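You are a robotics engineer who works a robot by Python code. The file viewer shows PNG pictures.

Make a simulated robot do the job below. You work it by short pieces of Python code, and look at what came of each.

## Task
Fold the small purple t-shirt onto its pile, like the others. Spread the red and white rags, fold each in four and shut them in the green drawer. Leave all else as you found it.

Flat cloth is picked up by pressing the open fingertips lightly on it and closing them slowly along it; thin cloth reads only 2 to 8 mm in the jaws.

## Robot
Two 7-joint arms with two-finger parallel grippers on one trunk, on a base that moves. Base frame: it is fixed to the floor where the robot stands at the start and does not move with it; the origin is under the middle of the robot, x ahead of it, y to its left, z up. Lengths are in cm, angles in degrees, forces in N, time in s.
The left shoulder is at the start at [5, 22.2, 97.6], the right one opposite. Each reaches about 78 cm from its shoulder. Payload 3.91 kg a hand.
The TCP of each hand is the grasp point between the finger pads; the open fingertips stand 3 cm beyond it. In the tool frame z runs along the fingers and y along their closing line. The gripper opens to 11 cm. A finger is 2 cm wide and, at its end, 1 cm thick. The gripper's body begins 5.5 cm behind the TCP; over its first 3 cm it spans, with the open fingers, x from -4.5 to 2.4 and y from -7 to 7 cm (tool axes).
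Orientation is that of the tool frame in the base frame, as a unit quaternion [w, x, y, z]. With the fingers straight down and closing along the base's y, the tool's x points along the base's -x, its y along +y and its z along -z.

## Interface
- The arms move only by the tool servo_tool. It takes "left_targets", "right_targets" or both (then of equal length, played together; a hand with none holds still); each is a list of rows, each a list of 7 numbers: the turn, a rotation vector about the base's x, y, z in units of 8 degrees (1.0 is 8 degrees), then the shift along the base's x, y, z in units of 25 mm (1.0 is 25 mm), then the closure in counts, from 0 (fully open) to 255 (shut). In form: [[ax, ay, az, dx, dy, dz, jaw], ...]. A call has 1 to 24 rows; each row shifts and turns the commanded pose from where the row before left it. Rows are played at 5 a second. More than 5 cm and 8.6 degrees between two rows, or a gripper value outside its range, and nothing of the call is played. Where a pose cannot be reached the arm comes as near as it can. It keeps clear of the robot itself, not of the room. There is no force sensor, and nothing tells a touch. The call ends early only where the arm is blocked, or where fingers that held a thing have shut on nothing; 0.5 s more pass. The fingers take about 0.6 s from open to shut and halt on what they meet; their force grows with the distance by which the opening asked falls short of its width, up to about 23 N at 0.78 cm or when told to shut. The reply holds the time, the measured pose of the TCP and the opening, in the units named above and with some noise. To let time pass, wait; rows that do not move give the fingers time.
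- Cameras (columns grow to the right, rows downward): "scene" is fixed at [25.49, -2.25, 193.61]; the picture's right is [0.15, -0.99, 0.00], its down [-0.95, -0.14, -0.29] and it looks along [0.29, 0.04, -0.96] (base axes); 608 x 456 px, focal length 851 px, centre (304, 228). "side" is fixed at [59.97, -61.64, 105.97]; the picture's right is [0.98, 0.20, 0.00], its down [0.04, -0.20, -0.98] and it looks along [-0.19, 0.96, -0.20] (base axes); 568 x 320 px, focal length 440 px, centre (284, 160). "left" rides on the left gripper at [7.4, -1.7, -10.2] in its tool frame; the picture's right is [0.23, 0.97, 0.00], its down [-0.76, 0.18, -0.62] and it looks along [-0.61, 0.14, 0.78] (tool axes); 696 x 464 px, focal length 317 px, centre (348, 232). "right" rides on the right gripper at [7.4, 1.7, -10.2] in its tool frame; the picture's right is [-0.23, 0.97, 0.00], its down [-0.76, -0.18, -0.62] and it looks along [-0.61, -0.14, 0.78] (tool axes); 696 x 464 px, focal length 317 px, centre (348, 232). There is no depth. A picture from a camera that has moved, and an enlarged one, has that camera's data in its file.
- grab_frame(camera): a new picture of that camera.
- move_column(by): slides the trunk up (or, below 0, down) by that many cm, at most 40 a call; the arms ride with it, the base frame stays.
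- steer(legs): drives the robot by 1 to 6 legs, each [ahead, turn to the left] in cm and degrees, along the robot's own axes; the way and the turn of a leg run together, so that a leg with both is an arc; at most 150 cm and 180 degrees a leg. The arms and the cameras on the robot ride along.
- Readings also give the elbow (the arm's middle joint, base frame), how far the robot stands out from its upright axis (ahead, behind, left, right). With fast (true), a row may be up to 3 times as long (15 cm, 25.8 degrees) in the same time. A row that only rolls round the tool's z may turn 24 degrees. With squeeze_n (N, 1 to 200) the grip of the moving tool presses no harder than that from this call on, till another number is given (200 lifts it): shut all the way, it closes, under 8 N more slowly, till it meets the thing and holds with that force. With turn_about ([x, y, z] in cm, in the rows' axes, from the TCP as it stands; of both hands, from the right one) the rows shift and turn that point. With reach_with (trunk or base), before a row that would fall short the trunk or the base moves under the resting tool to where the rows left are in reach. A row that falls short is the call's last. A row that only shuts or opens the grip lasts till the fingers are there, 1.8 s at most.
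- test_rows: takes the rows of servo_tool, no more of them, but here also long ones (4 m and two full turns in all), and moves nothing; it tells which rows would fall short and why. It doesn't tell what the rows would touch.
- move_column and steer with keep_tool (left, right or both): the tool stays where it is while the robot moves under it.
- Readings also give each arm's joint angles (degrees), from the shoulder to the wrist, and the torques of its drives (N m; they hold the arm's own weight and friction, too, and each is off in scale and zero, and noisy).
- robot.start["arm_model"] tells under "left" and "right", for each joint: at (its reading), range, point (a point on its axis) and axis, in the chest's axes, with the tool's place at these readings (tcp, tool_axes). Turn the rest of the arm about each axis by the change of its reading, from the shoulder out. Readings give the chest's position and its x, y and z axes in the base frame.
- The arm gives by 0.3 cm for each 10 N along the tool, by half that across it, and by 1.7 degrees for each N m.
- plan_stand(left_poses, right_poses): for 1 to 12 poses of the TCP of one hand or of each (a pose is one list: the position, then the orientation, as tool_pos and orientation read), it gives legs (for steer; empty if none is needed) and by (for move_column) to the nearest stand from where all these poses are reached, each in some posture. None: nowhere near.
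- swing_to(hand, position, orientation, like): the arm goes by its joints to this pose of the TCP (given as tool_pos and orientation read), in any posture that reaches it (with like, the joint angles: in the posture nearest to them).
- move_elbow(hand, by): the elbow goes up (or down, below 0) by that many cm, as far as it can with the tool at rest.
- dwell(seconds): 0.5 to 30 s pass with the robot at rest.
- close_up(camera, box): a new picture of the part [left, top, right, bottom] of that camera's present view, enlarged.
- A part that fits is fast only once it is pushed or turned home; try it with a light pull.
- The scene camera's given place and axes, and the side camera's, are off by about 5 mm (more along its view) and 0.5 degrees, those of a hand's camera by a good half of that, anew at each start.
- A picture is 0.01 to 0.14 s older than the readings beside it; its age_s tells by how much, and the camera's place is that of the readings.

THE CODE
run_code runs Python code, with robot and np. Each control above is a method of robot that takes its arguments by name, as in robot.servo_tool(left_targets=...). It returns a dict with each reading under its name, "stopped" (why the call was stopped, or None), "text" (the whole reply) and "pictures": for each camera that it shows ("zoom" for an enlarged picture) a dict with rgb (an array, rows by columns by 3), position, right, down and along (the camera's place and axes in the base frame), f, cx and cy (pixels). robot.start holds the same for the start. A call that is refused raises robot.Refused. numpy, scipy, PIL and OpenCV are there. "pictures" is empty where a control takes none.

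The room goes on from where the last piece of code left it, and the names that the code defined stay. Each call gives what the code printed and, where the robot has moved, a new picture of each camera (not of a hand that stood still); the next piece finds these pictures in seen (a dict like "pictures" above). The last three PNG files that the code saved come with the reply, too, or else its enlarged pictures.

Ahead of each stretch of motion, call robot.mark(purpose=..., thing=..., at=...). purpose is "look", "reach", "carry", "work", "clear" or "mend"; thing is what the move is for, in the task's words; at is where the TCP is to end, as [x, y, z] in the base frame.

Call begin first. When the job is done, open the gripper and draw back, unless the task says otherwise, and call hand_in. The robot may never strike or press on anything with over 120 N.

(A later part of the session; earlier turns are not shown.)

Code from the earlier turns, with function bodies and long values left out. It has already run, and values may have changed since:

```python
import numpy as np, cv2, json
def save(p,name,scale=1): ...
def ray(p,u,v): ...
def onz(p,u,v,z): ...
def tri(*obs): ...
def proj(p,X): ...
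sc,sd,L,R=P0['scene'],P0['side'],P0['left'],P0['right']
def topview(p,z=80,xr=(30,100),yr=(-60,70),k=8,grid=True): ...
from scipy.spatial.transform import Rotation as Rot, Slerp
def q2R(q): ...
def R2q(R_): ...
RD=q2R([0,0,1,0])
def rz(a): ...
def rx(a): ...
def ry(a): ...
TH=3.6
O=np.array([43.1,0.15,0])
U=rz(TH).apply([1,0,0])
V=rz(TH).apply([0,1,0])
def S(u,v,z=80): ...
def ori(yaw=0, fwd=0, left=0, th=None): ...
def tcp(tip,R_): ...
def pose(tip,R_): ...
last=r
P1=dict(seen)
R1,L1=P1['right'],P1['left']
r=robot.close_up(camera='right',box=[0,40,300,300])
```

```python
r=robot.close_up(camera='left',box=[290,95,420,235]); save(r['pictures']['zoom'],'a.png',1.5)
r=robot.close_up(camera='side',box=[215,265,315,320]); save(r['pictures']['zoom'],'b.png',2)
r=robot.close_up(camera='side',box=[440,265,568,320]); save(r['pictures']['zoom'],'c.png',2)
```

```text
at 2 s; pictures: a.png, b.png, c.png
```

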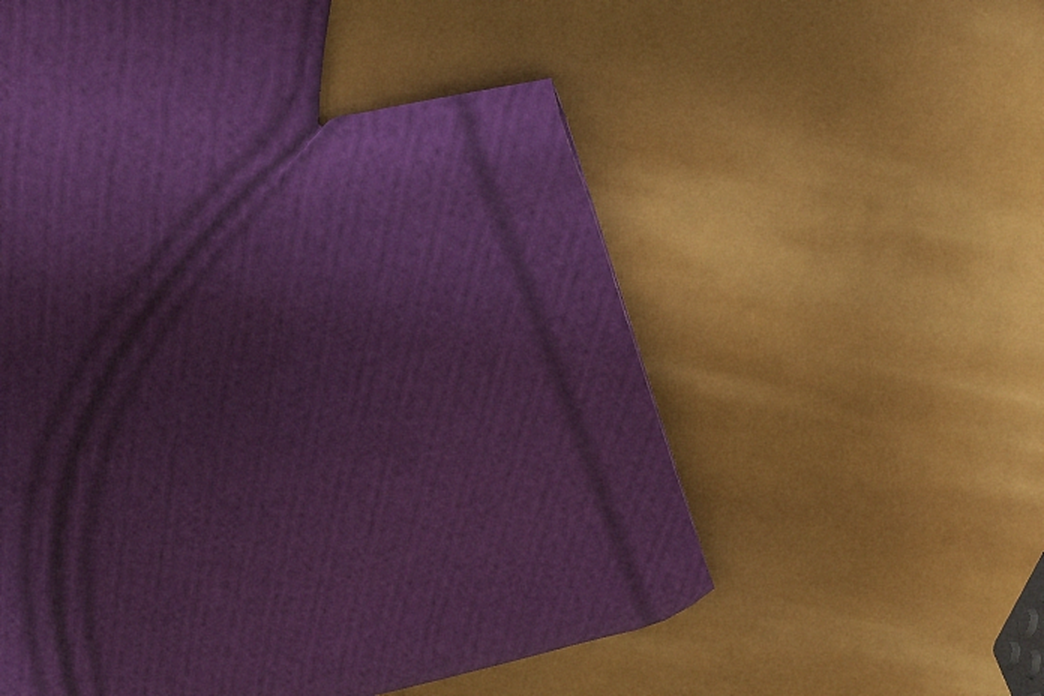

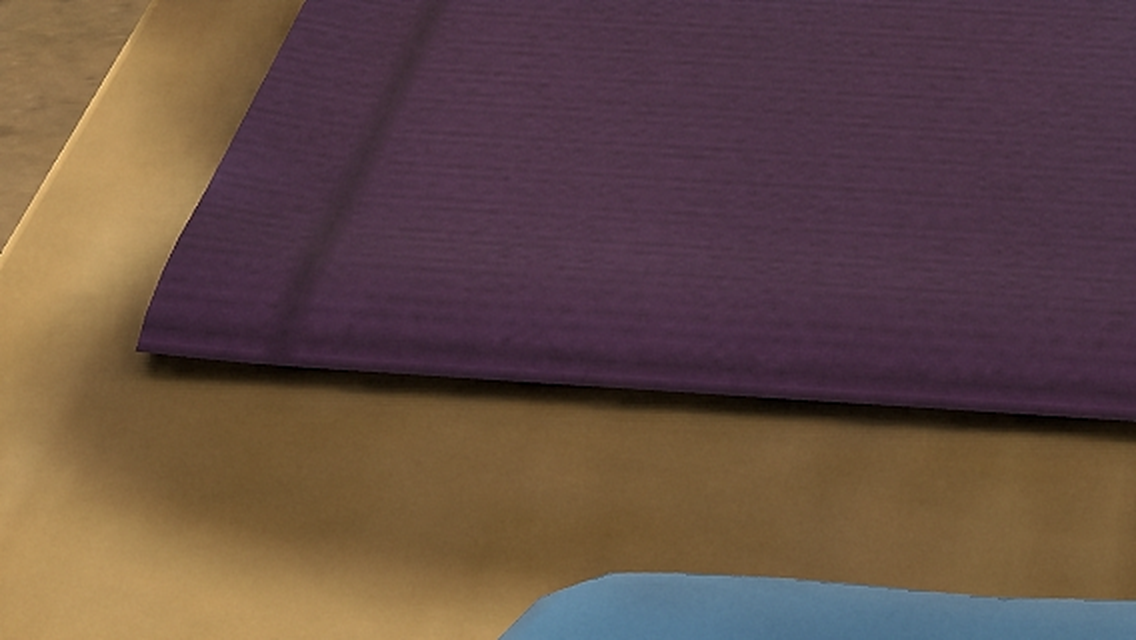

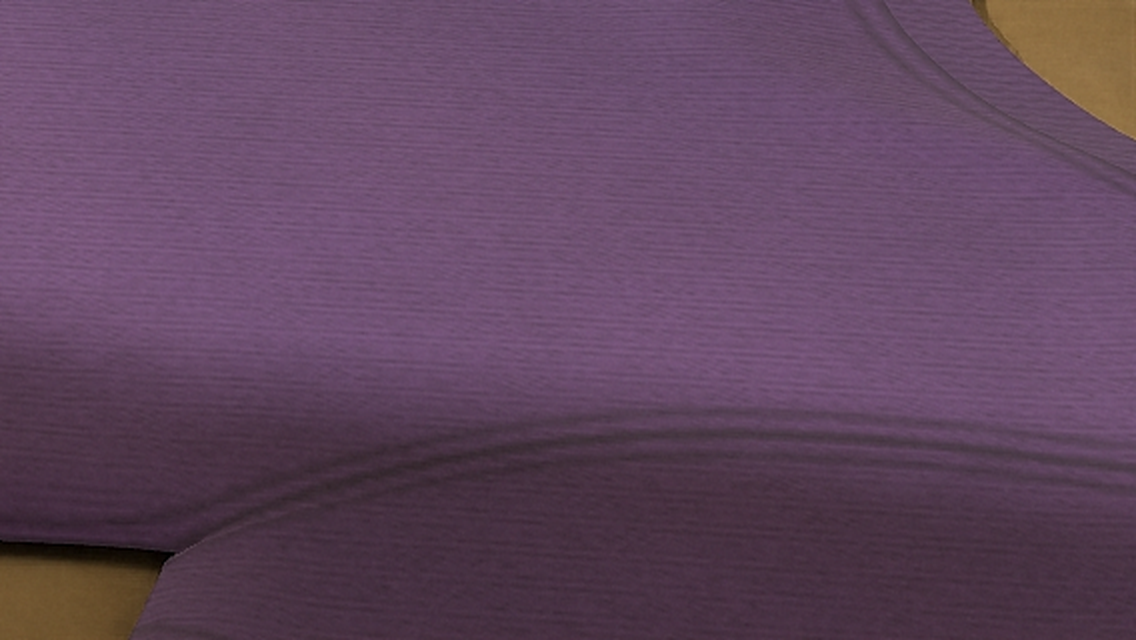

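```python
from scipy.interpolate import PchipInterpolator
O=np.array([43.0,0.8,0])
cur={}
def sync(r,hands=('left','right')):
    for h in hands:
        cur[h]=dict(p=np.array(r[h+'_tool_pos'],float),R=q2R(r[h+'_orientation']),w=cur.get(h,{}).get('w',11.0))
sync(last)
def tipof(h): return cur[h]['p']+3*cur[h]['R'].apply([0,0,1])
def jaw(w): return float(np.clip(255*(1-w/11.0),0,255))
def interp(h,keys,start=None):
    # keys: (rows, tip, R, opening); smooth through the keys; gives per-row (tcp,R,w)
    st=start or cur[h]
    ts=[0];T=[st['p']+3*st['R'].apply([0,0,1])];Rs=[st['R']];W=[st['w']]
    for n,t,R_,w in keys:
        ts.append(ts[-1]+n);T.append(T[-1] if t is None else np.array(t,float));Rs.append(Rs[-1] if R_ is None else R_);W.append(W[-1] if w is None else w)
    k=np.arange(1,ts[-1]+1)
    Tp=PchipInterpolator(ts,np.array(T))(k) if len(ts)>2 else np.array([T[0]+(T[1]-T[0])*a/ts[1] for a in k])
    Rp=Slerp(ts,Rot.concatenate(Rs))(k); Wp=np.interp(k,ts,W)
    return [dict(p=tcp(Tp[i],Rp[i]),R=Rp[i],w=float(Wp[i])) for i in range(len(k))]
def torows(st,seq):
    rows=[]
    for q in seq:
        a=(q['R']*st['R'].inv()).as_rotvec(degrees=True)/8; d=(q['p']-st['p'])/2.5
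        rows.append([float(x) for x in a]+[float(x) for x in d]+[jaw(q['w'])]); st=q
    return rows
def show(r):
    print('t',r['clock'],'stopped',r['stopped'],'chest z',r['chest position'][2])
    for h in ('left','right'):
        R_=q2R(r[h+'_orientation']);t=np.array(r[h+'_tool_pos'])+3*R_.apply([0,0,1])
        print(' ',h,'tip',t.round(2),'err',(np.array(r[h+'_tool_pos'])-cur[h]['p']).round(2),round(float(np.degrees((R_*cur[h]['R'].inv()).magnitude())),1),'w',r[h+'_grip_width'],'q',r[h+'_joint angles'],'tau',r[h+'_joint torques'],'elb',r[h+'_elbow'])
def play(seqs,**kw):
    global last
    n=max(len(v) for v in seqs.values())
    seqs={h:v+[v[-1]]*(n-len(v)) for h,v in seqs.items()}
    for h,v in seqs.items():
        rw=np.array(torows(cur[h],v)); lim=3 if kw.get('fast') else 1
        assert np.linalg.norm(rw[:,:3],axis=1).max()*8<=8.6*lim and np.linalg.norm(rw[:,3:6],axis=1).max()*2.5<=5*lim,(h,np.linalg.norm(rw[:,:3],axis=1).max()*8,np.linalg.norm(rw[:,3:6],axis=1).max()*2.5)
    for i in range(0,n,24):
        a={h+'_targets':torows(cur[h],v[i:i+24]) for h,v in seqs.items()}
        r=robot.servo_tool(**a,**kw); last=r
        for h,v in seqs.items(): cur[h]=dict(v[i:i+24][-1])
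        if r['stopped']:
            print(r['text']); show(r); sync(r,list(seqs)); return r
    show(r); return r
def go(left=None,right=None,**kw):
    return play({h:interp(h,k) for h,k in (('left',left),('right',right)) if k},**kw)
def test(left=None,right=None):
    # keys as long rows
    a={}
    for h,k in (('left',left),('right',right)):
        if k: a[h+'_targets']=torows(cur[h],[dict(p=tcp(t,R_),R=R_,w=w if w is not None else 0) for n,t,R_,w in k])
    r=robot.test_rows(**a); print(r['text']); return r
ZT=79.7
for f in (10,15,20):
  for tl in (0,15):
    lk=[(0,S(33.3,24.2,82),ori(0,f),5),(0,S(33.3,22,ZT),ori(0,f),0),(0,S(33.3,17,88),ori(0,f),0),(0,S(33.3,10,91),ori(0,f,tl/2),0),(0,S(33.3,3,88),ori(0,f,tl),0),(0,S(33.3,-2,81),ori(0,f,tl),0),(0,S(33.3,-7,85),ori(0,f,tl),0)]
    rk=[(0,S(2.5,15.3,82),ori(0,0),4),(0,S(2.5,13.3,ZT),ori(0,0),0),(0,S(2.5,12,82),ori(0,0,10),0),(0,S(2.5,10,83),ori(0,0,20),0),(0,S(2.5,8,82),ori(0,0,30),0),(0,S(2.5,7,81),ori(0,0,40),0),(0,S(2.5,2,85),ori(0,0,40),0)]
    print(f,tl); test(lk,rk)
```

```text
10 0
every row is in reach
10 15
left hand would fall short: row 7 (row 7: joint 2 at its end (1 is at the shoulder); short by 2.2 cm and 0.0 degrees; no clear posture reaches the last pose from here; it does with the base 10.0 cm ahead and 0.0 to the left; it does with the tool turned by [-10.0, -10.0, -5.0] degrees about the base axes; with reach_with the robot looks for a place from which the rows are in reach)
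15 0
every row is in reach
15 15
every row is in reach
20 0
every row is in reach
20 15
every row is in reach
at 2 s; pictures: scene, side
```

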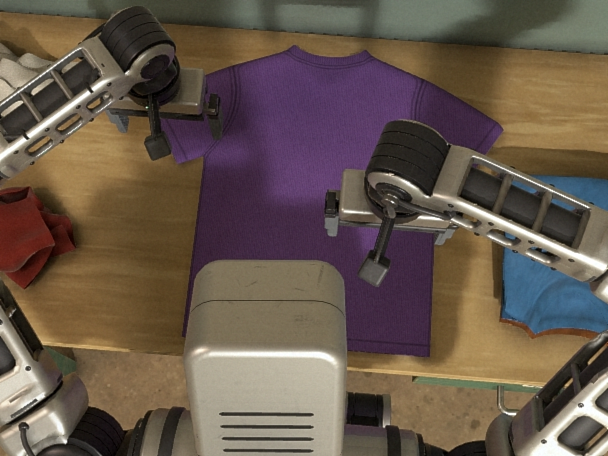

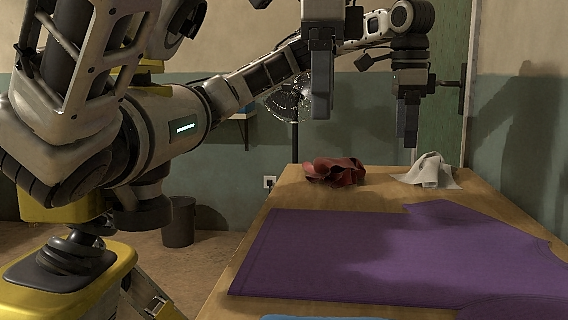

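```python
robot.mark(purpose='reach',thing='small purple t-shirt, left sleeve and hem corner',at=list(tcp(S(33.3,24.3,79.7),ori())))
r=go(left=[(7,S(33.0,24.3,85),ori(0,0),4.6),(3,S(33.3,24.3,81.5),ori(0,0),4.6)],
     right=[(7,S(2.6,14.0,87),ori(0,0),4.0),(3,S(2.2,15.3,81.5),ori(0,0),4.0)])
```

```text
Traceback (most recent call last):
  File "code9", line 3, in <module>
    r=go(left=[(7,S(33.0,24.3,85),ori(0,0),4.6),(3,S(33.3,24.3,81.5),ori(0,0),4.6)],
  File "code8", line 47, in go
    return play({h:interp(h,k) for h,k in (('left',left),('right',right)) if k},**kw)
  File "code8", line 38, in play
    assert np.linalg.norm(rw[:,:3],axis=1).max()*8<=8.6*lim and np.linalg.norm(rw[:,3:6],axis=1).max()*2.5<=5*lim,(h,np.linalg.norm(rw[:,:3],axis=1).max()*8,np.linalg.norm(rw[:,3:6],axis=1).max()*2.5)
           ^^^^^^^^^^^^^^^^^^^^^^^^^^^^^^^^^^^^^^^^^^^^^^^^^^^^^^^^^^^^^^^^^^^^^^^^^^^^^^^^^^^^^^^^^^^^^^^^^^^^^^
AssertionError: ('right', np.float64(0.006971278126494336), np.float64(5.641103791793215))
at 2 s; pictures: none, as the robot has not moved
```

```python
r=go(left=[(9,S(33.0,24.3,85),ori(0,0),4.6),(3,S(33.3,24.3,81.5),ori(0,0),4.6)],
     right=[(9,S(2.6,14.0,87),ori(0,0),4.0),(3,S(2.2,15.3,81.5),ori(0,0),4.0)])
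```

```text
t 4.7 stopped None chest z 97.67
  left tip [74.76 27.11 81.5 ] err [ 0.06 -0.03  0.  ] 0.3 w 4.61 q [106.5, 33.3, -108.1, 68.4, 106.2, -87.2, 32.4] tau [13.84, 0.22, 5.54, -1.24, -0.25, 0.14, -0.14] elb [48.7, 39.4, 104.4]
  right tip [44.29 16.18 81.52] err [ 0.06 -0.02  0.02] 0.2 w 4.01 q [130.4, -16.3, -105.0, 97.7, -50.5, 63.2, -81.2] tau [6.62, 5.0, 3.2, -3.34, 0.05, -0.12, 0.0] elb [48.4, -9.7, 115.4]
at 5 s; pictures: scene, right, left, side
```

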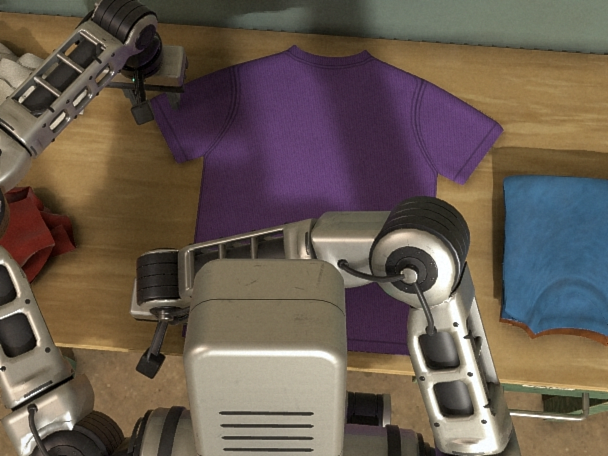

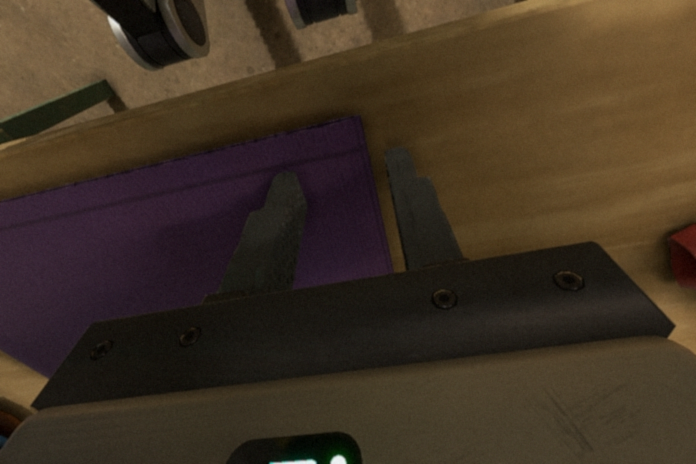

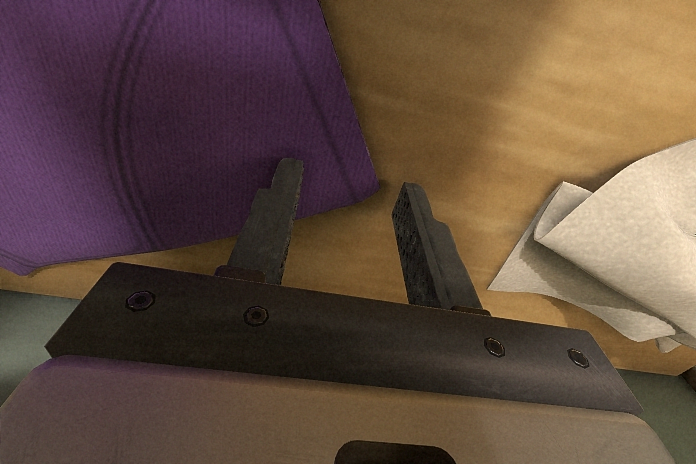

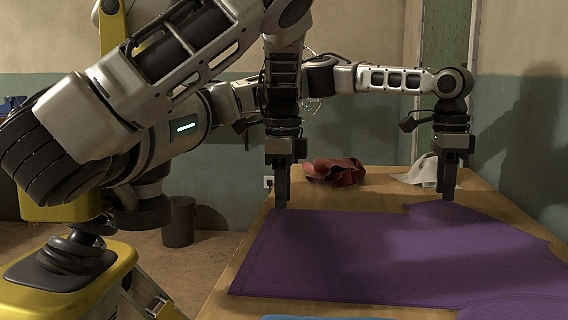

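```python
P2=dict(seen);R2,L2=P2['right'],P2['left']
def SU(X): d=np.array(X)-O; return np.array([d@U,d@V,X[2]]).round(2)
print('sleeve tip',tri((L1,394,215),(L2,380.5,188)), SU(onz(L2,380.5,188,80.0)))
print('hem',tri((R,620,105),(R2,360,116)),SU(onz(R2,360,116,80.0)))
print('white corner',tri((L1,454,269),(L2,487,290)))
for h,p in (('left',L2),('right',R2)):
    t=tipof(h);Rm=cur[h]['R'];w=cur[h]['w']
    print(h,[proj(p,t+Rm.apply([sx,sy*w/2,0])).round(1) for sx in (1,-1) for sy in (1,-1)])
r=robot.close_up(camera='left',box=[250,120,450,260]); save(r['pictures']['zoom'],'a.png',1.5)
r=robot.close_up(camera='right',box=[250,90,450,230]); save(np.clip(r['pictures']['zoom']['rgb']*2.0,0,255),'b.png',1.5)
r=robot.close_up(camera='side',box=[250,160,480,230]); save(r['pictures']['zoom'],'c.png',2)
```

```text
sleeve tip (array([74.34, 28.57, 81.77]), [0.05, 0.05]) [33.95 26.22 80.  ]
hem (array([41.55, 17.21, 80.18]), [0.08, 0.08]) [-0.28 16.44 80.  ]
white corner (array([79.92, 38.1 , 80.91]), [0.0, 0.0])
left [array([401., 176.]), array([303. , 155.2]), array([388.1, 210.5]), array([297.2, 192.8])]
right [array([386.3, 155.3]), array([301.4, 173.3]), array([392.7, 192.6]), array([314., 208.])]
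at 5 s; pictures: a.png, b.png, c.png
```

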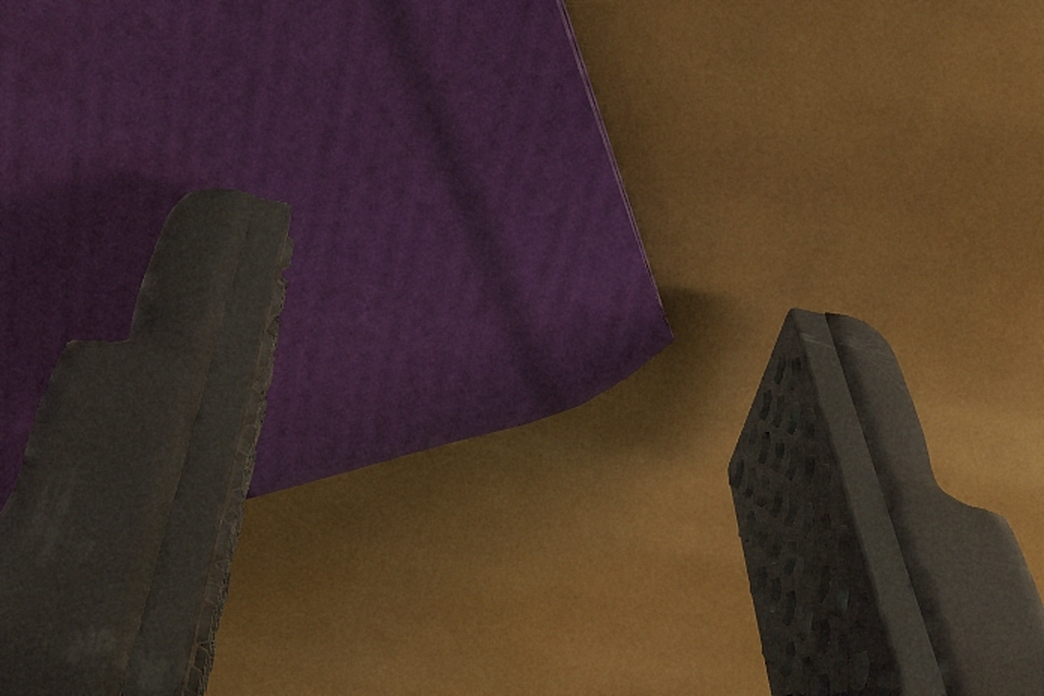

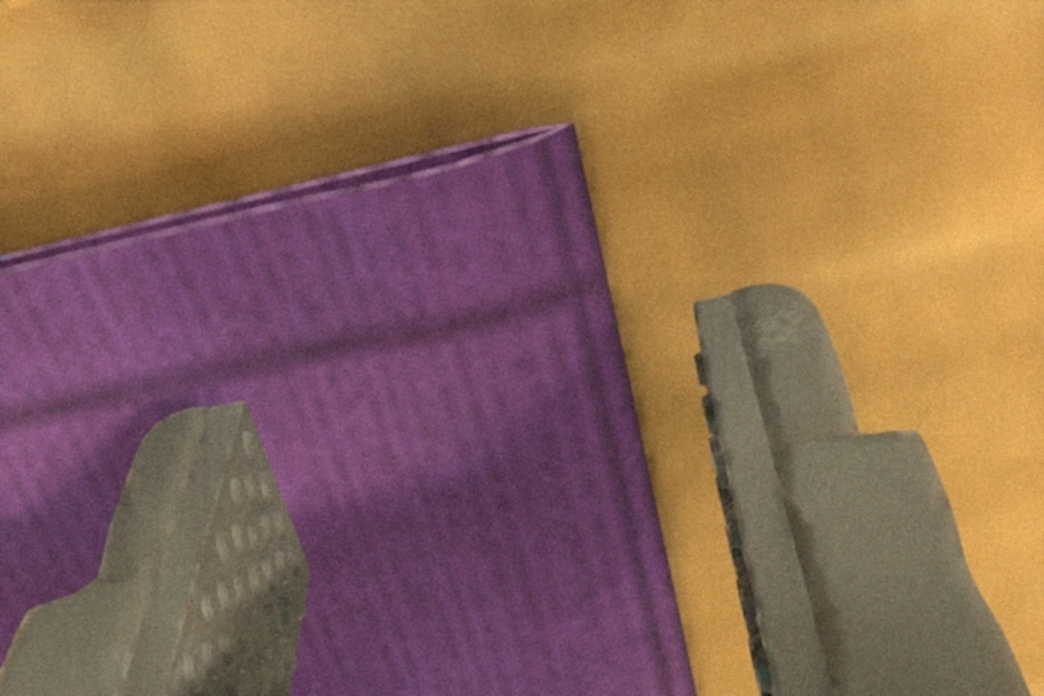

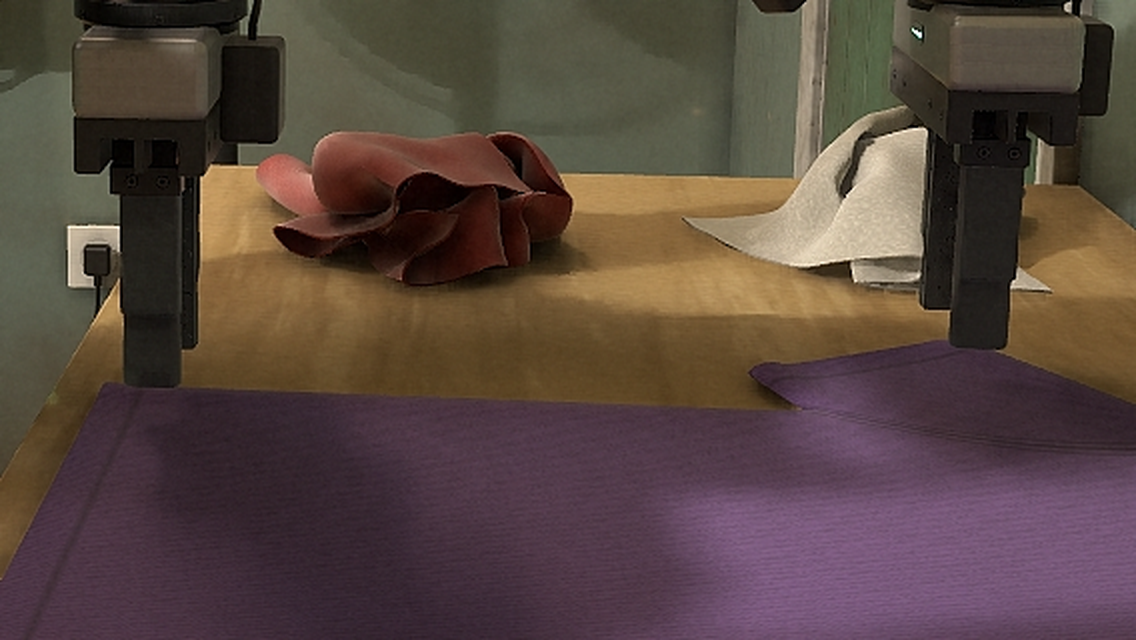

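```python
AM=robot.start['arm_model']
def fk(h,q):
    m=AM[h];Rm=np.eye(3);t=np.zeros(3);pts=[];axs=[]
    for i in range(7):
        p=Rm@np.array(m['point'][i])+t;a=Rm@np.array(m['axis'][i]);a/=np.linalg.norm(a);pts.append(p);axs.append(a)
        Q=Rot.from_rotvec(a*np.radians(q[i]-m['at'][i])).as_matrix()
        Rm=Q@Rm;t=Q@(t-p)+p
    return Rm@np.array(m['tcp'])+t,Rm@np.array(m['tool_axes']).T,np.array(pts),np.array(axs)
def Jv(h,r):
    p,Rm,pts,axs=fk(h,r[h+'_joint angles']);p=p+3*Rm[:,2]
    C=np.array(r['chest axes']).T
    return C@np.cross(axs,p-pts).T/100
def force(h,r,r0):
    J=Jv(h,r);dt=np.array(r[h+'_joint torques'])-np.array(r0[h+'_joint torques'])
    wgt=np.array([1,1,1,1,3,3,3.])
    return -np.linalg.lstsq(J.T*wgt[:,None],dt*wgt,rcond=None)[0]
import io,contextlib
def quiet(f,*a,**k):
    with contextlib.redirect_stdout(io.StringIO()): return f(*a,**k)
def tipm(h,r): return np.array(r[h+'_tool_pos'])+3*q2R(r[h+'_orientation']).apply([0,0,1])
r0=quiet(go,left=[(3,S(33.4,24.5,80.4),None,None)],right=[(3,S(1.9,15.2,80.4),None,None)])
show(r0)
done={'left':False,'right':False}
for z in (80.1,79.85,79.6,79.35):
    a={h:[(1,np.r_[tipof(h)[:2],z],None,None)] for h in done if not done[h]}
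    if not a: break
    r=quiet(go,**a)
    for h in a:
        F=force(h,r,r0); print(z,h,tipm(h,r).round(2),F.round(1),r[h+'_joint torques'])
        if F[2]>3.5: done[h]=True
```

```text
t 5.7 stopped None chest z 97.66
  left tip [74.82 27.35 80.41] err [0.03 0.01 0.01] 0.3 w 4.61 q [105.4, 33.6, -108.2, 68.5, 105.5, -86.1, 32.2] tau [14.56, 0.31, 5.12, -1.21, -0.12, 0.03, -0.16] elb [48.8, 39.5, 103.9]
  right tip [43.98 16.12 80.43] err [0.04 0.04 0.03] 0.2 w 4.01 q [129.8, -17.0, -105.9, 98.6, -51.4, 61.6, -80.1] tau [6.51, 4.79, 3.08, -3.43, 0.05, -0.16, 0.03] elb [48.5, -9.4, 115.1]
80.1 left [74.82 27.33 80.27] [-0.7  0.2  3.5] [12.62, -0.06, 4.97, -0.87, -0.29, 0.12, -0.13]
80.1 right [43.98 16.12 80.22] [ 0.9 -0.1  2.2] [5.86, 3.76, 2.89, -3.27, 0.24, -0.16, -0.03]
79.85 left [74.83 27.31 80.23] [-1.6  0.5  7.5] [10.67, -0.55, 3.99, -1.07, -0.33, 0.27, -0.19]
79.85 right [43.99 16.13 80.2 ] [ 0.5 -1.   6.6] [5.04, 2.86, 2.17, -2.79, 0.1, -0.34, 0.01]
at 7 s; pictures: scene, right, left, side
```

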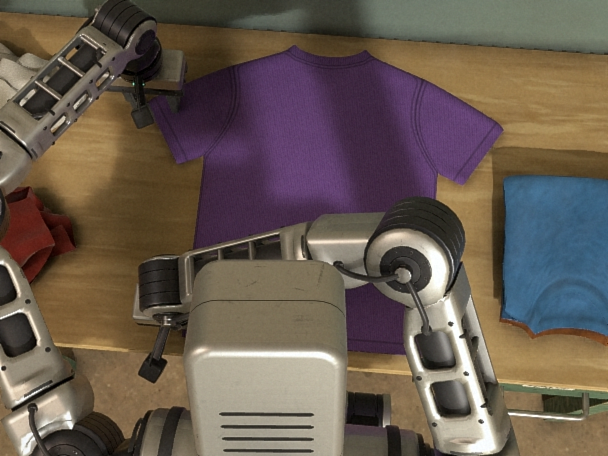

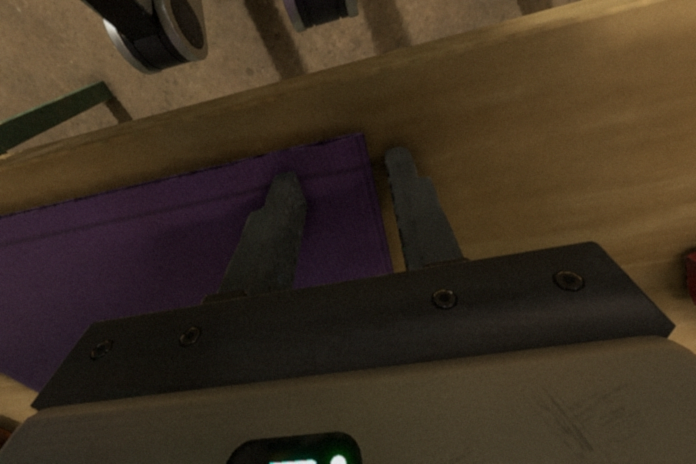

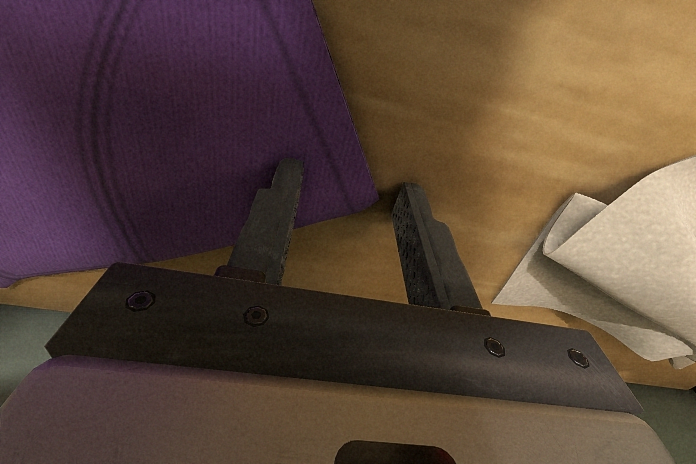

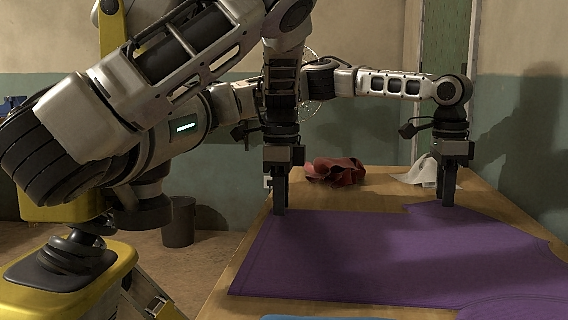

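```python
robot.mark(purpose='work',thing='small purple t-shirt, pinch left sleeve and hem',at=list(tcp(S(33.4,22.4,79.95),ori())))
r=go(left=[(8,S(33.4,22.5,79.95),None,0.6),(2,None,None,0)],right=[(8,S(1.9,13.5,79.95),None,0.6),(2,None,None,0)])
def zooms(gain=(1.5,2.0),box=[240,100,460,260]):
    for h,n,g in (('left','a',gain[0]),('right','b',gain[1])):
        z=robot.close_up(camera=h,box=box); save(np.clip(z['pictures']['zoom']['rgb']*float(g),0,255),n+'.png',1.3)
zooms()
z=robot.close_up(camera='side',box=[250,160,480,230]); save(z['pictures']['zoom'],'c.png',2)
```

```text
t 8.9 stopped None chest z 97.67
  left tip [75.01 25.35 80.25] err [0.07 0.01 0.3 ] 0.4 w 0.36 q [104.7, 31.7, -107.3, 68.9, 105.1, -85.5, 34.9] tau [11.98, 0.32, 3.95, -0.9, -0.2, 0.21, -0.16] elb [49.3, 38.7, 103.8]
  right tip [44.09 14.45 80.22] err [0.03 0.05 0.27] 0.4 w 0.46 q [130.1, -14.1, -106.5, 103.0, -52.9, 59.9, -79.3] tau [5.92, 3.55, 2.17, -2.19, 0.14, 0.04, -0.02] elb [48.9, -10.8, 115.5]
at 9 s; pictures: scene, right, left, side, a.png, b.png, c.png
```

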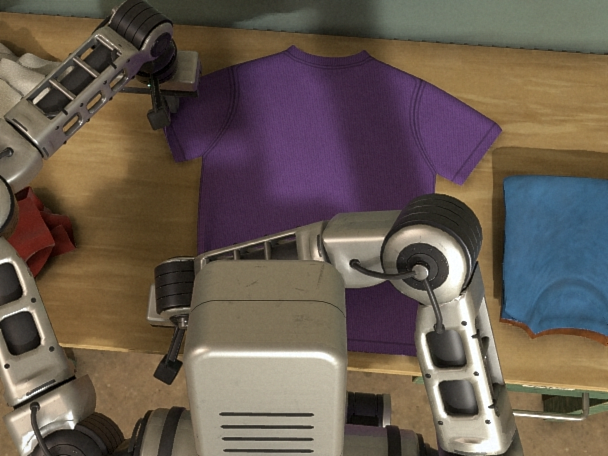

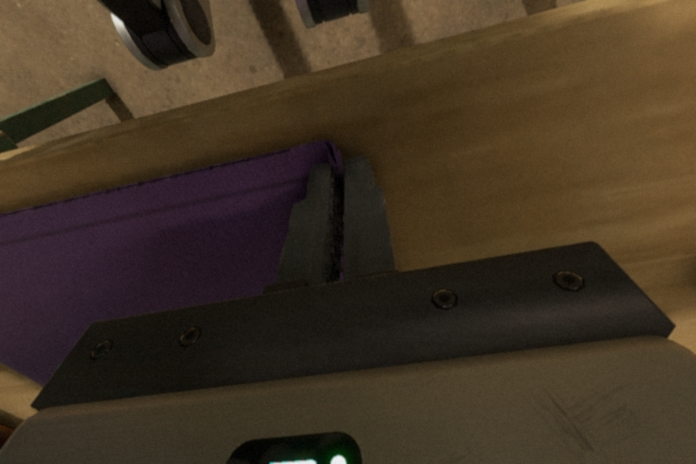

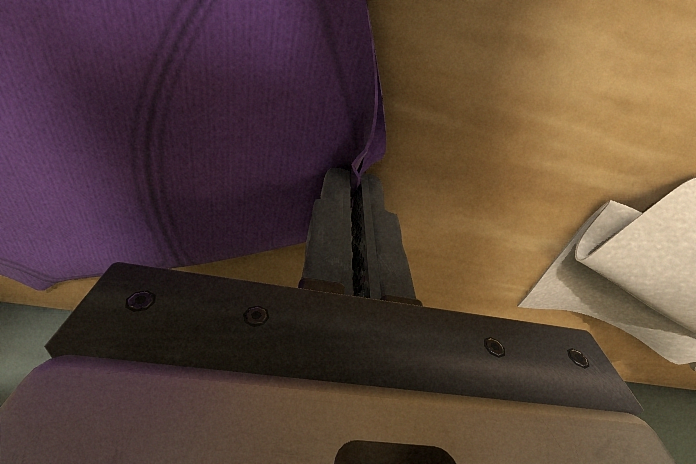

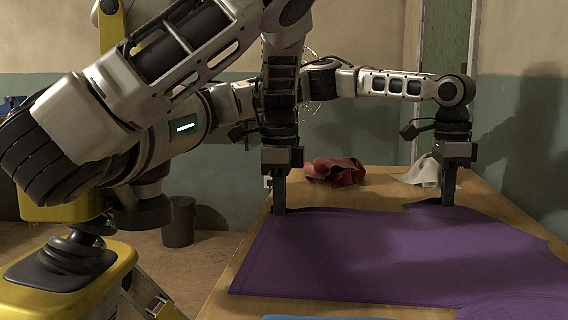

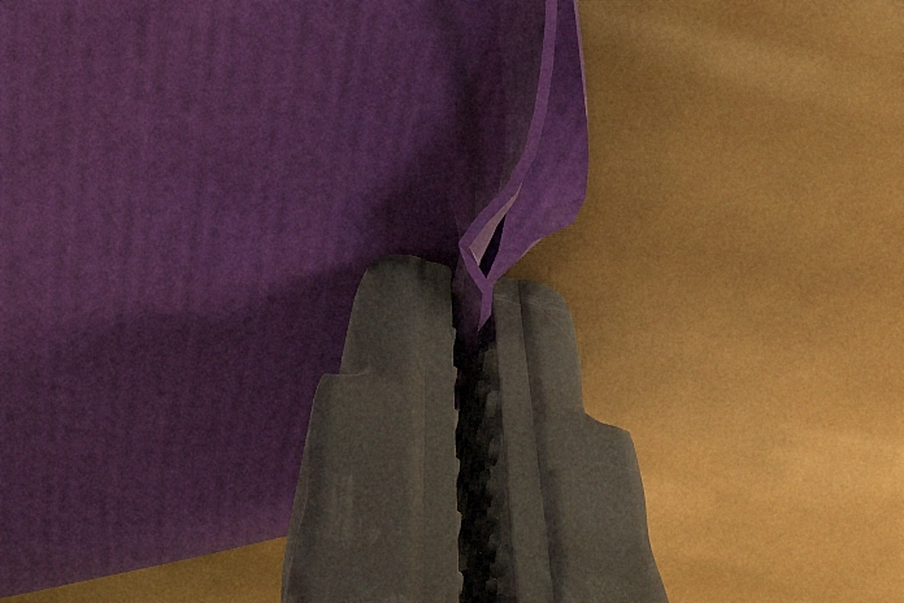

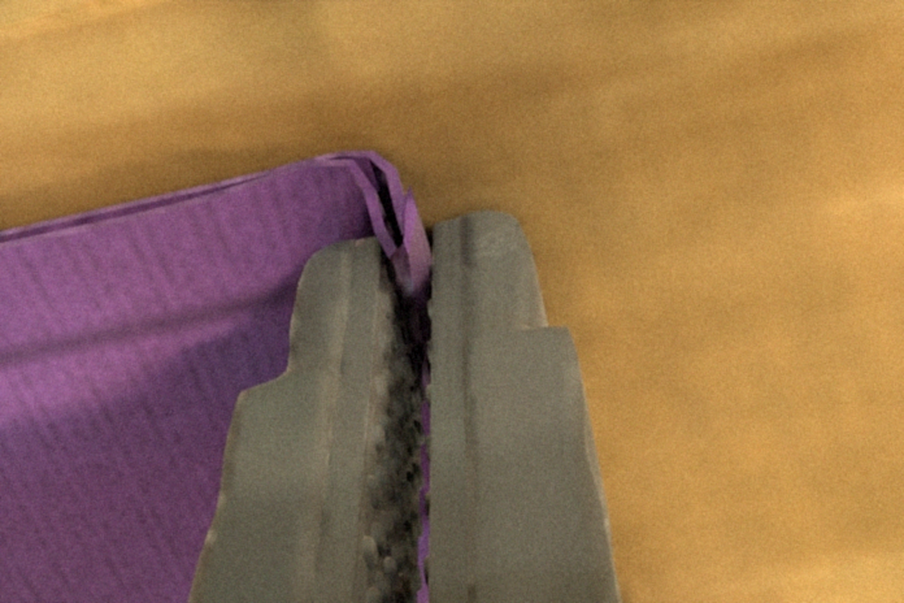

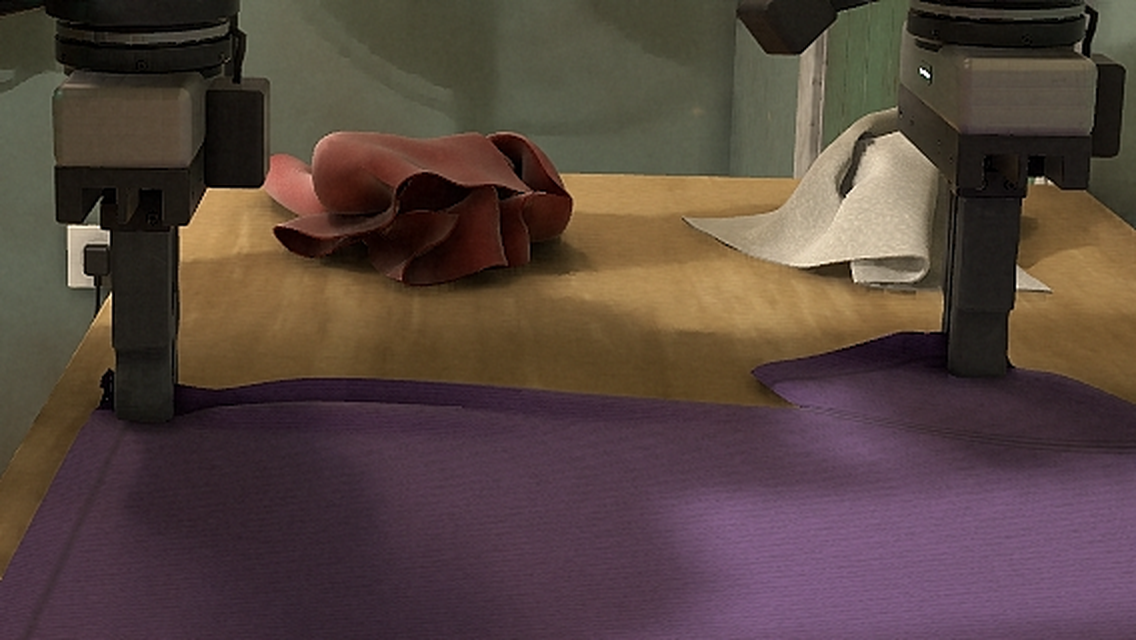

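```python
def arc(u,vf,d,hgt,zend,oris,n=8,rows=2,z0=80.25,short=0.0):
    ks=[]
    for i in range(1,n+1):
        t=i/n; ph=np.pi*t
        v=vf+d*np.cos(ph)+np.sign(d)*short*t
        ks.append((rows,S(u,v,z0+hgt*np.sin(ph)+(zend-z0)*t),oris(t),None))
    return ks
lk=arc(33.4,10,12.5,9.8,81.6,lambda t:ori(0,18*t,12*t),short=0.2)
rk=arc(1.9,10,3.5,2.7,81.7,lambda t:ori(0,0,40*t),short=0.1)
robot.mark(purpose='work',thing='small purple t-shirt, fold left side in',at=list(tcp(lk[-1][1],lk[-1][2])))
t=test(lk,rk)
if 'every row' in t['text']:
    r=go(left=lk,right=rk)
    zooms(box=[180,40,520,280])
    z=robot.close_up(camera='side',box=[220,150,568,320]); save(z['pictures']['zoom'],'c.png',2)
```

```text
every row is in reach
t 12.7 stopped None chest z 97.52
  left tip [76.54  0.55 81.65] err [ 0.06 -0.04  0.05] 0.2 w 0.36 q [107.9, -8.1, -110.9, 58.1, 96.0, -82.5, 62.1] tau [13.68, 2.0, 4.56, -2.58, -0.43, -0.03, -0.23] elb [53.0, 18.8, 105.8]
  right tip [44.57  7.52 81.74] err [0.08 0.02 0.04] 0.2 w 0.43 q [129.8, 23.5, -121.3, 141.2, -101.1, 17.8, -54.6] tau [6.94, 0.06, 3.1, -2.17, -0.06, -0.52, 0.02] elb [50.2, -30.1, 114.6]
at 13 s; pictures: scene, right, left, side, a.png, b.png, c.png
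```

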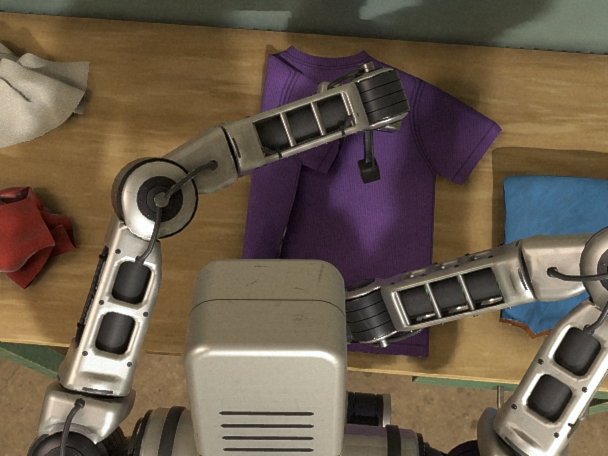

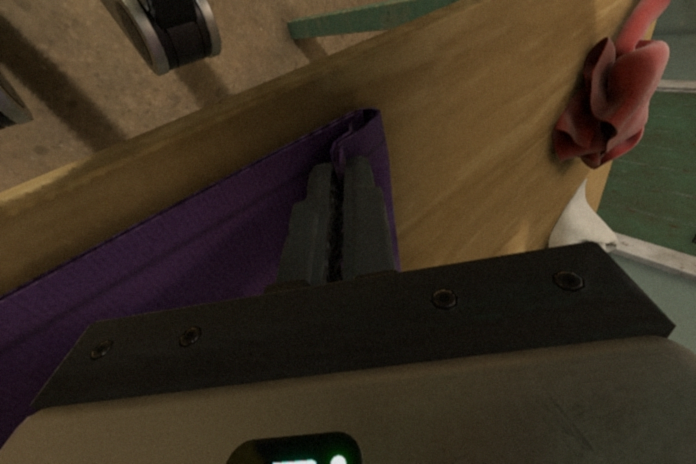

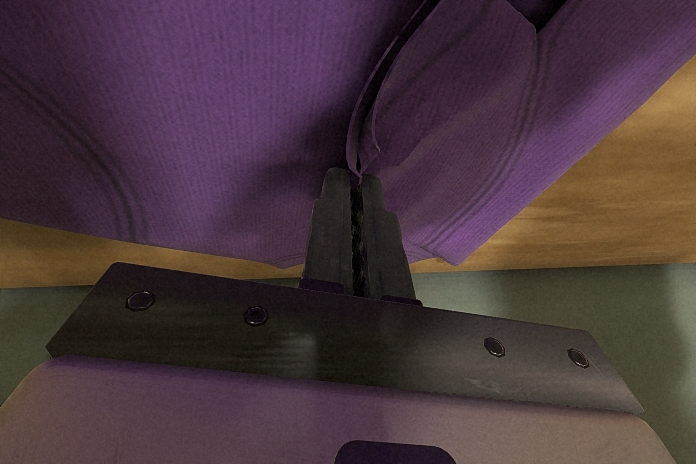

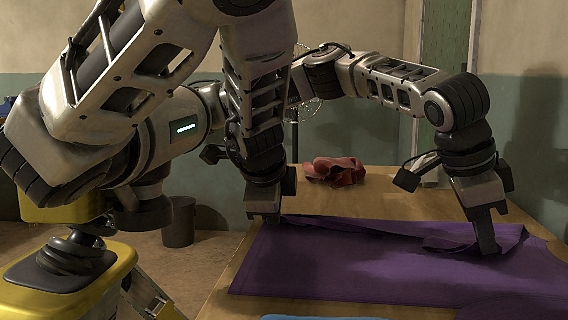

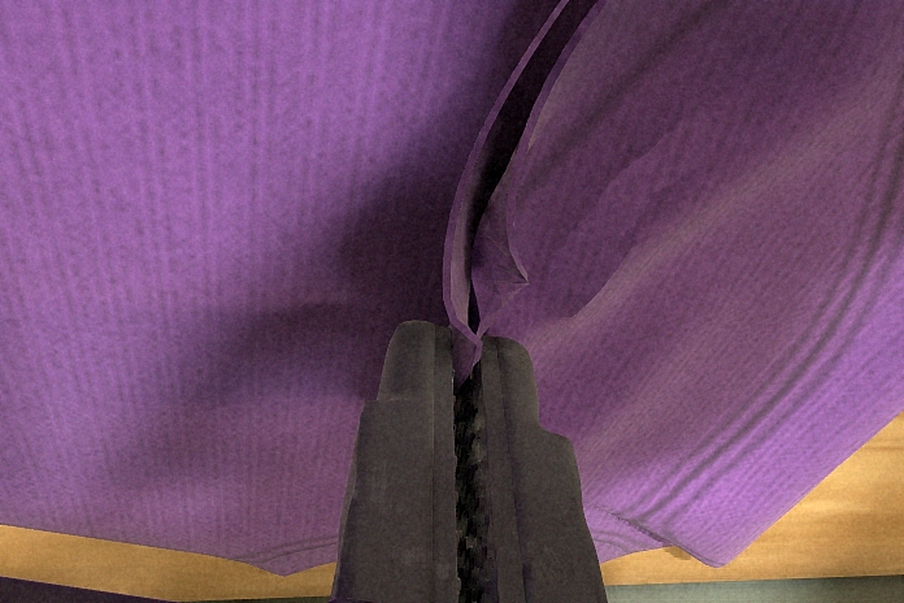

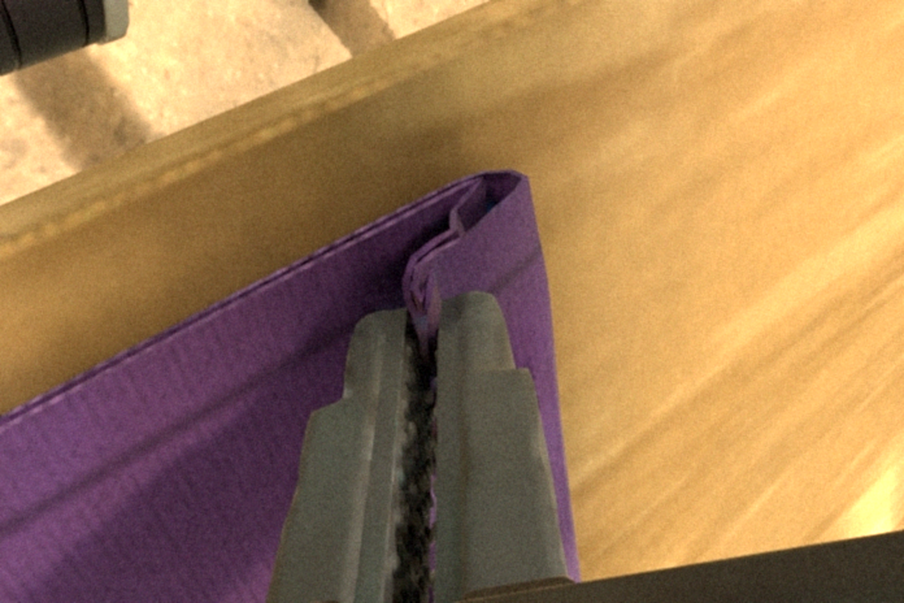

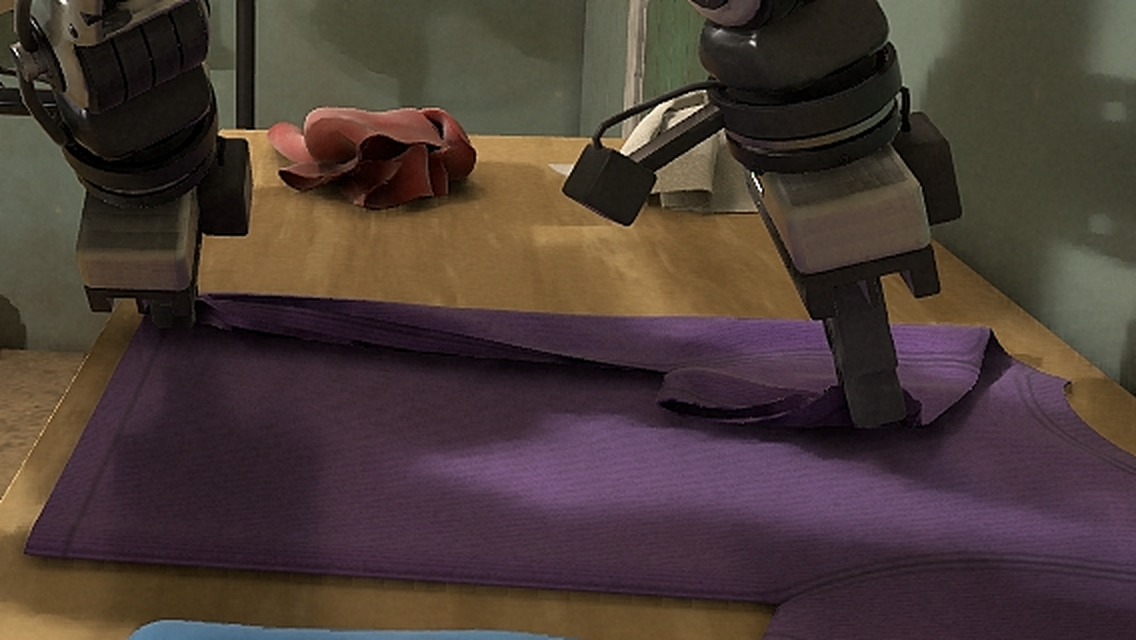

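```python
def topS(p,z=80.3,ur=(-6,50),vr=(-30,30),k=15,gain=1.0):
    us=np.arange(ur[1],ur[0],-1/k); vs=np.arange(vr[1],vr[0],-1/k)
    A,B=np.meshgrid(us,vs,indexing='ij')
    D=O+A[...,None]*U+B[...,None]*V+np.array([0,0,z])-p['position']
    Z=D@p['along']
    X=p['cx']+p['f']*(D@p['right'])/Z; Y=p['cy']+p['f']*(D@p['down'])/Z; X[Z<=0]=-10
    im=cv2.remap(np.clip(p['rgb']*float(gain),0,255).astype(np.uint8),(X-0.5).astype(np.float32),(Y-0.5).astype(np.float32),cv2.INTER_CUBIC)
    ov=im.copy()
    gu=range(int(np.ceil(ur[0]/5)*5),int(ur[1])+1,5);gv=range(int(np.ceil(vr[0]/5)*5),int(vr[1])+1,5)
    for x in gu: cv2.line(ov,(0,int((ur[1]-x)*k)),(im.shape[1],int((ur[1]-x)*k)),(255,255,255),1)
    for y in gv: cv2.line(ov,(int((vr[1]-y)*k),0),(int((vr[1]-y)*k),im.shape[0]),(255,255,255),1)
    im=cv2.addWeighted(ov,0.25,im,0.75,0)
    for x in gu: cv2.putText(im,str(x),(2,int((ur[1]-x)*k)-2),0,0.45,(255,255,0),1)
    for y in gv: cv2.putText(im,str(y),(int((vr[1]-y)*k)+2,12),0,0.45,(255,255,0),1)
    return im
def fixsc(p):
    q=dict(p); q['position']=np.array(p['position'])+np.array([-0.1,0.75,0]); return q
def scene(box=None):
    z=robot.close_up(camera='scene',box=box)['pictures']['zoom'] if box else robot.grab_frame(camera='scene')['pictures']['scene']
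    return fixsc(z)
save(topS(scene([130,20,530,380]),80.6,gain=1.3),'a.png')
print(SU(onz(seen['right'],380,110,80.9)),SU(onz(seen['right'],398,260,80.9)))
print(SU(onz(seen['left'],457,265,81.5)),SU(onz(seen['left'],690,60,81)))
```

```text
[-0.18 10.1  80.9 ] [ 9.89  9.53 80.9 ]
[42.82  8.98 81.5 ] [25.89  9.89 81.  ]
at 13 s; pictures: a.png
```

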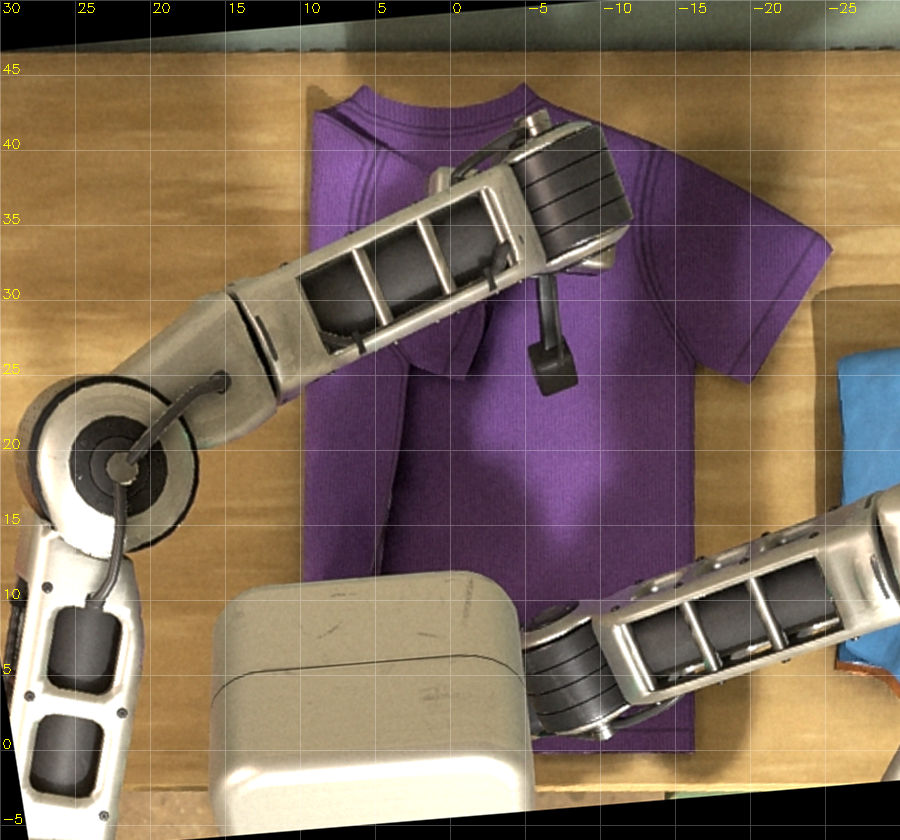

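```python
lk=[(3,S(33.4,-3.2,81.6),ori(0,18,12),2.4),(3,S(33.2,-6.5,82.0),ori(0,18,6),2.8),(3,S(30,-8,87),ori(0,12,0),4.0)]
rk=[(3,S(1.9,5.8,81.8),ori(0,0,35),2.2),(3,S(1.9,2.5,81.8),ori(0,0,22),2.6),(3,S(4,-1,87),ori(0,0,10),4.0)]
robot.mark(purpose='clear',thing='small purple t-shirt',at=list(tcp(lk[-1][1],lk[-1][2])))
t=test(lk,rk)
if 'every row' in t['text']:
    r=go(left=lk,right=rk)
    z=robot.close_up(camera='side',box=[220,150,568,320]); save(z['pictures']['zoom'],'c.png',2)
```

```text
every row is in reach
t 15.2 stopped None chest z 97.59
  left tip [73.45 -5.31 87.03] err [ 0.01 -0.02  0.03] 0.4 w 4.01 q [110.9, -9.6, -101.7, 54.4, 104.8, -84.8, 62.2] tau [13.82, 3.17, 4.04, -2.12, -0.34, 0.22, -0.19] elb [52.3, 17.9, 107.6]
  right tip [4.701e+01 1.000e-02 8.710e+01] err [-0.03 -0.05  0.1 ] 0.3 w 4.03 q [138.8, 25.6, -109.4, 129.2, -50.7, 58.7, -91.9] tau [5.97, -0.09, 2.78, -3.86, -0.05, -0.32, 0.03] elb [46.7, -31.2, 118.0]
at 15 s; pictures: scene, right, left, side, c.png
```

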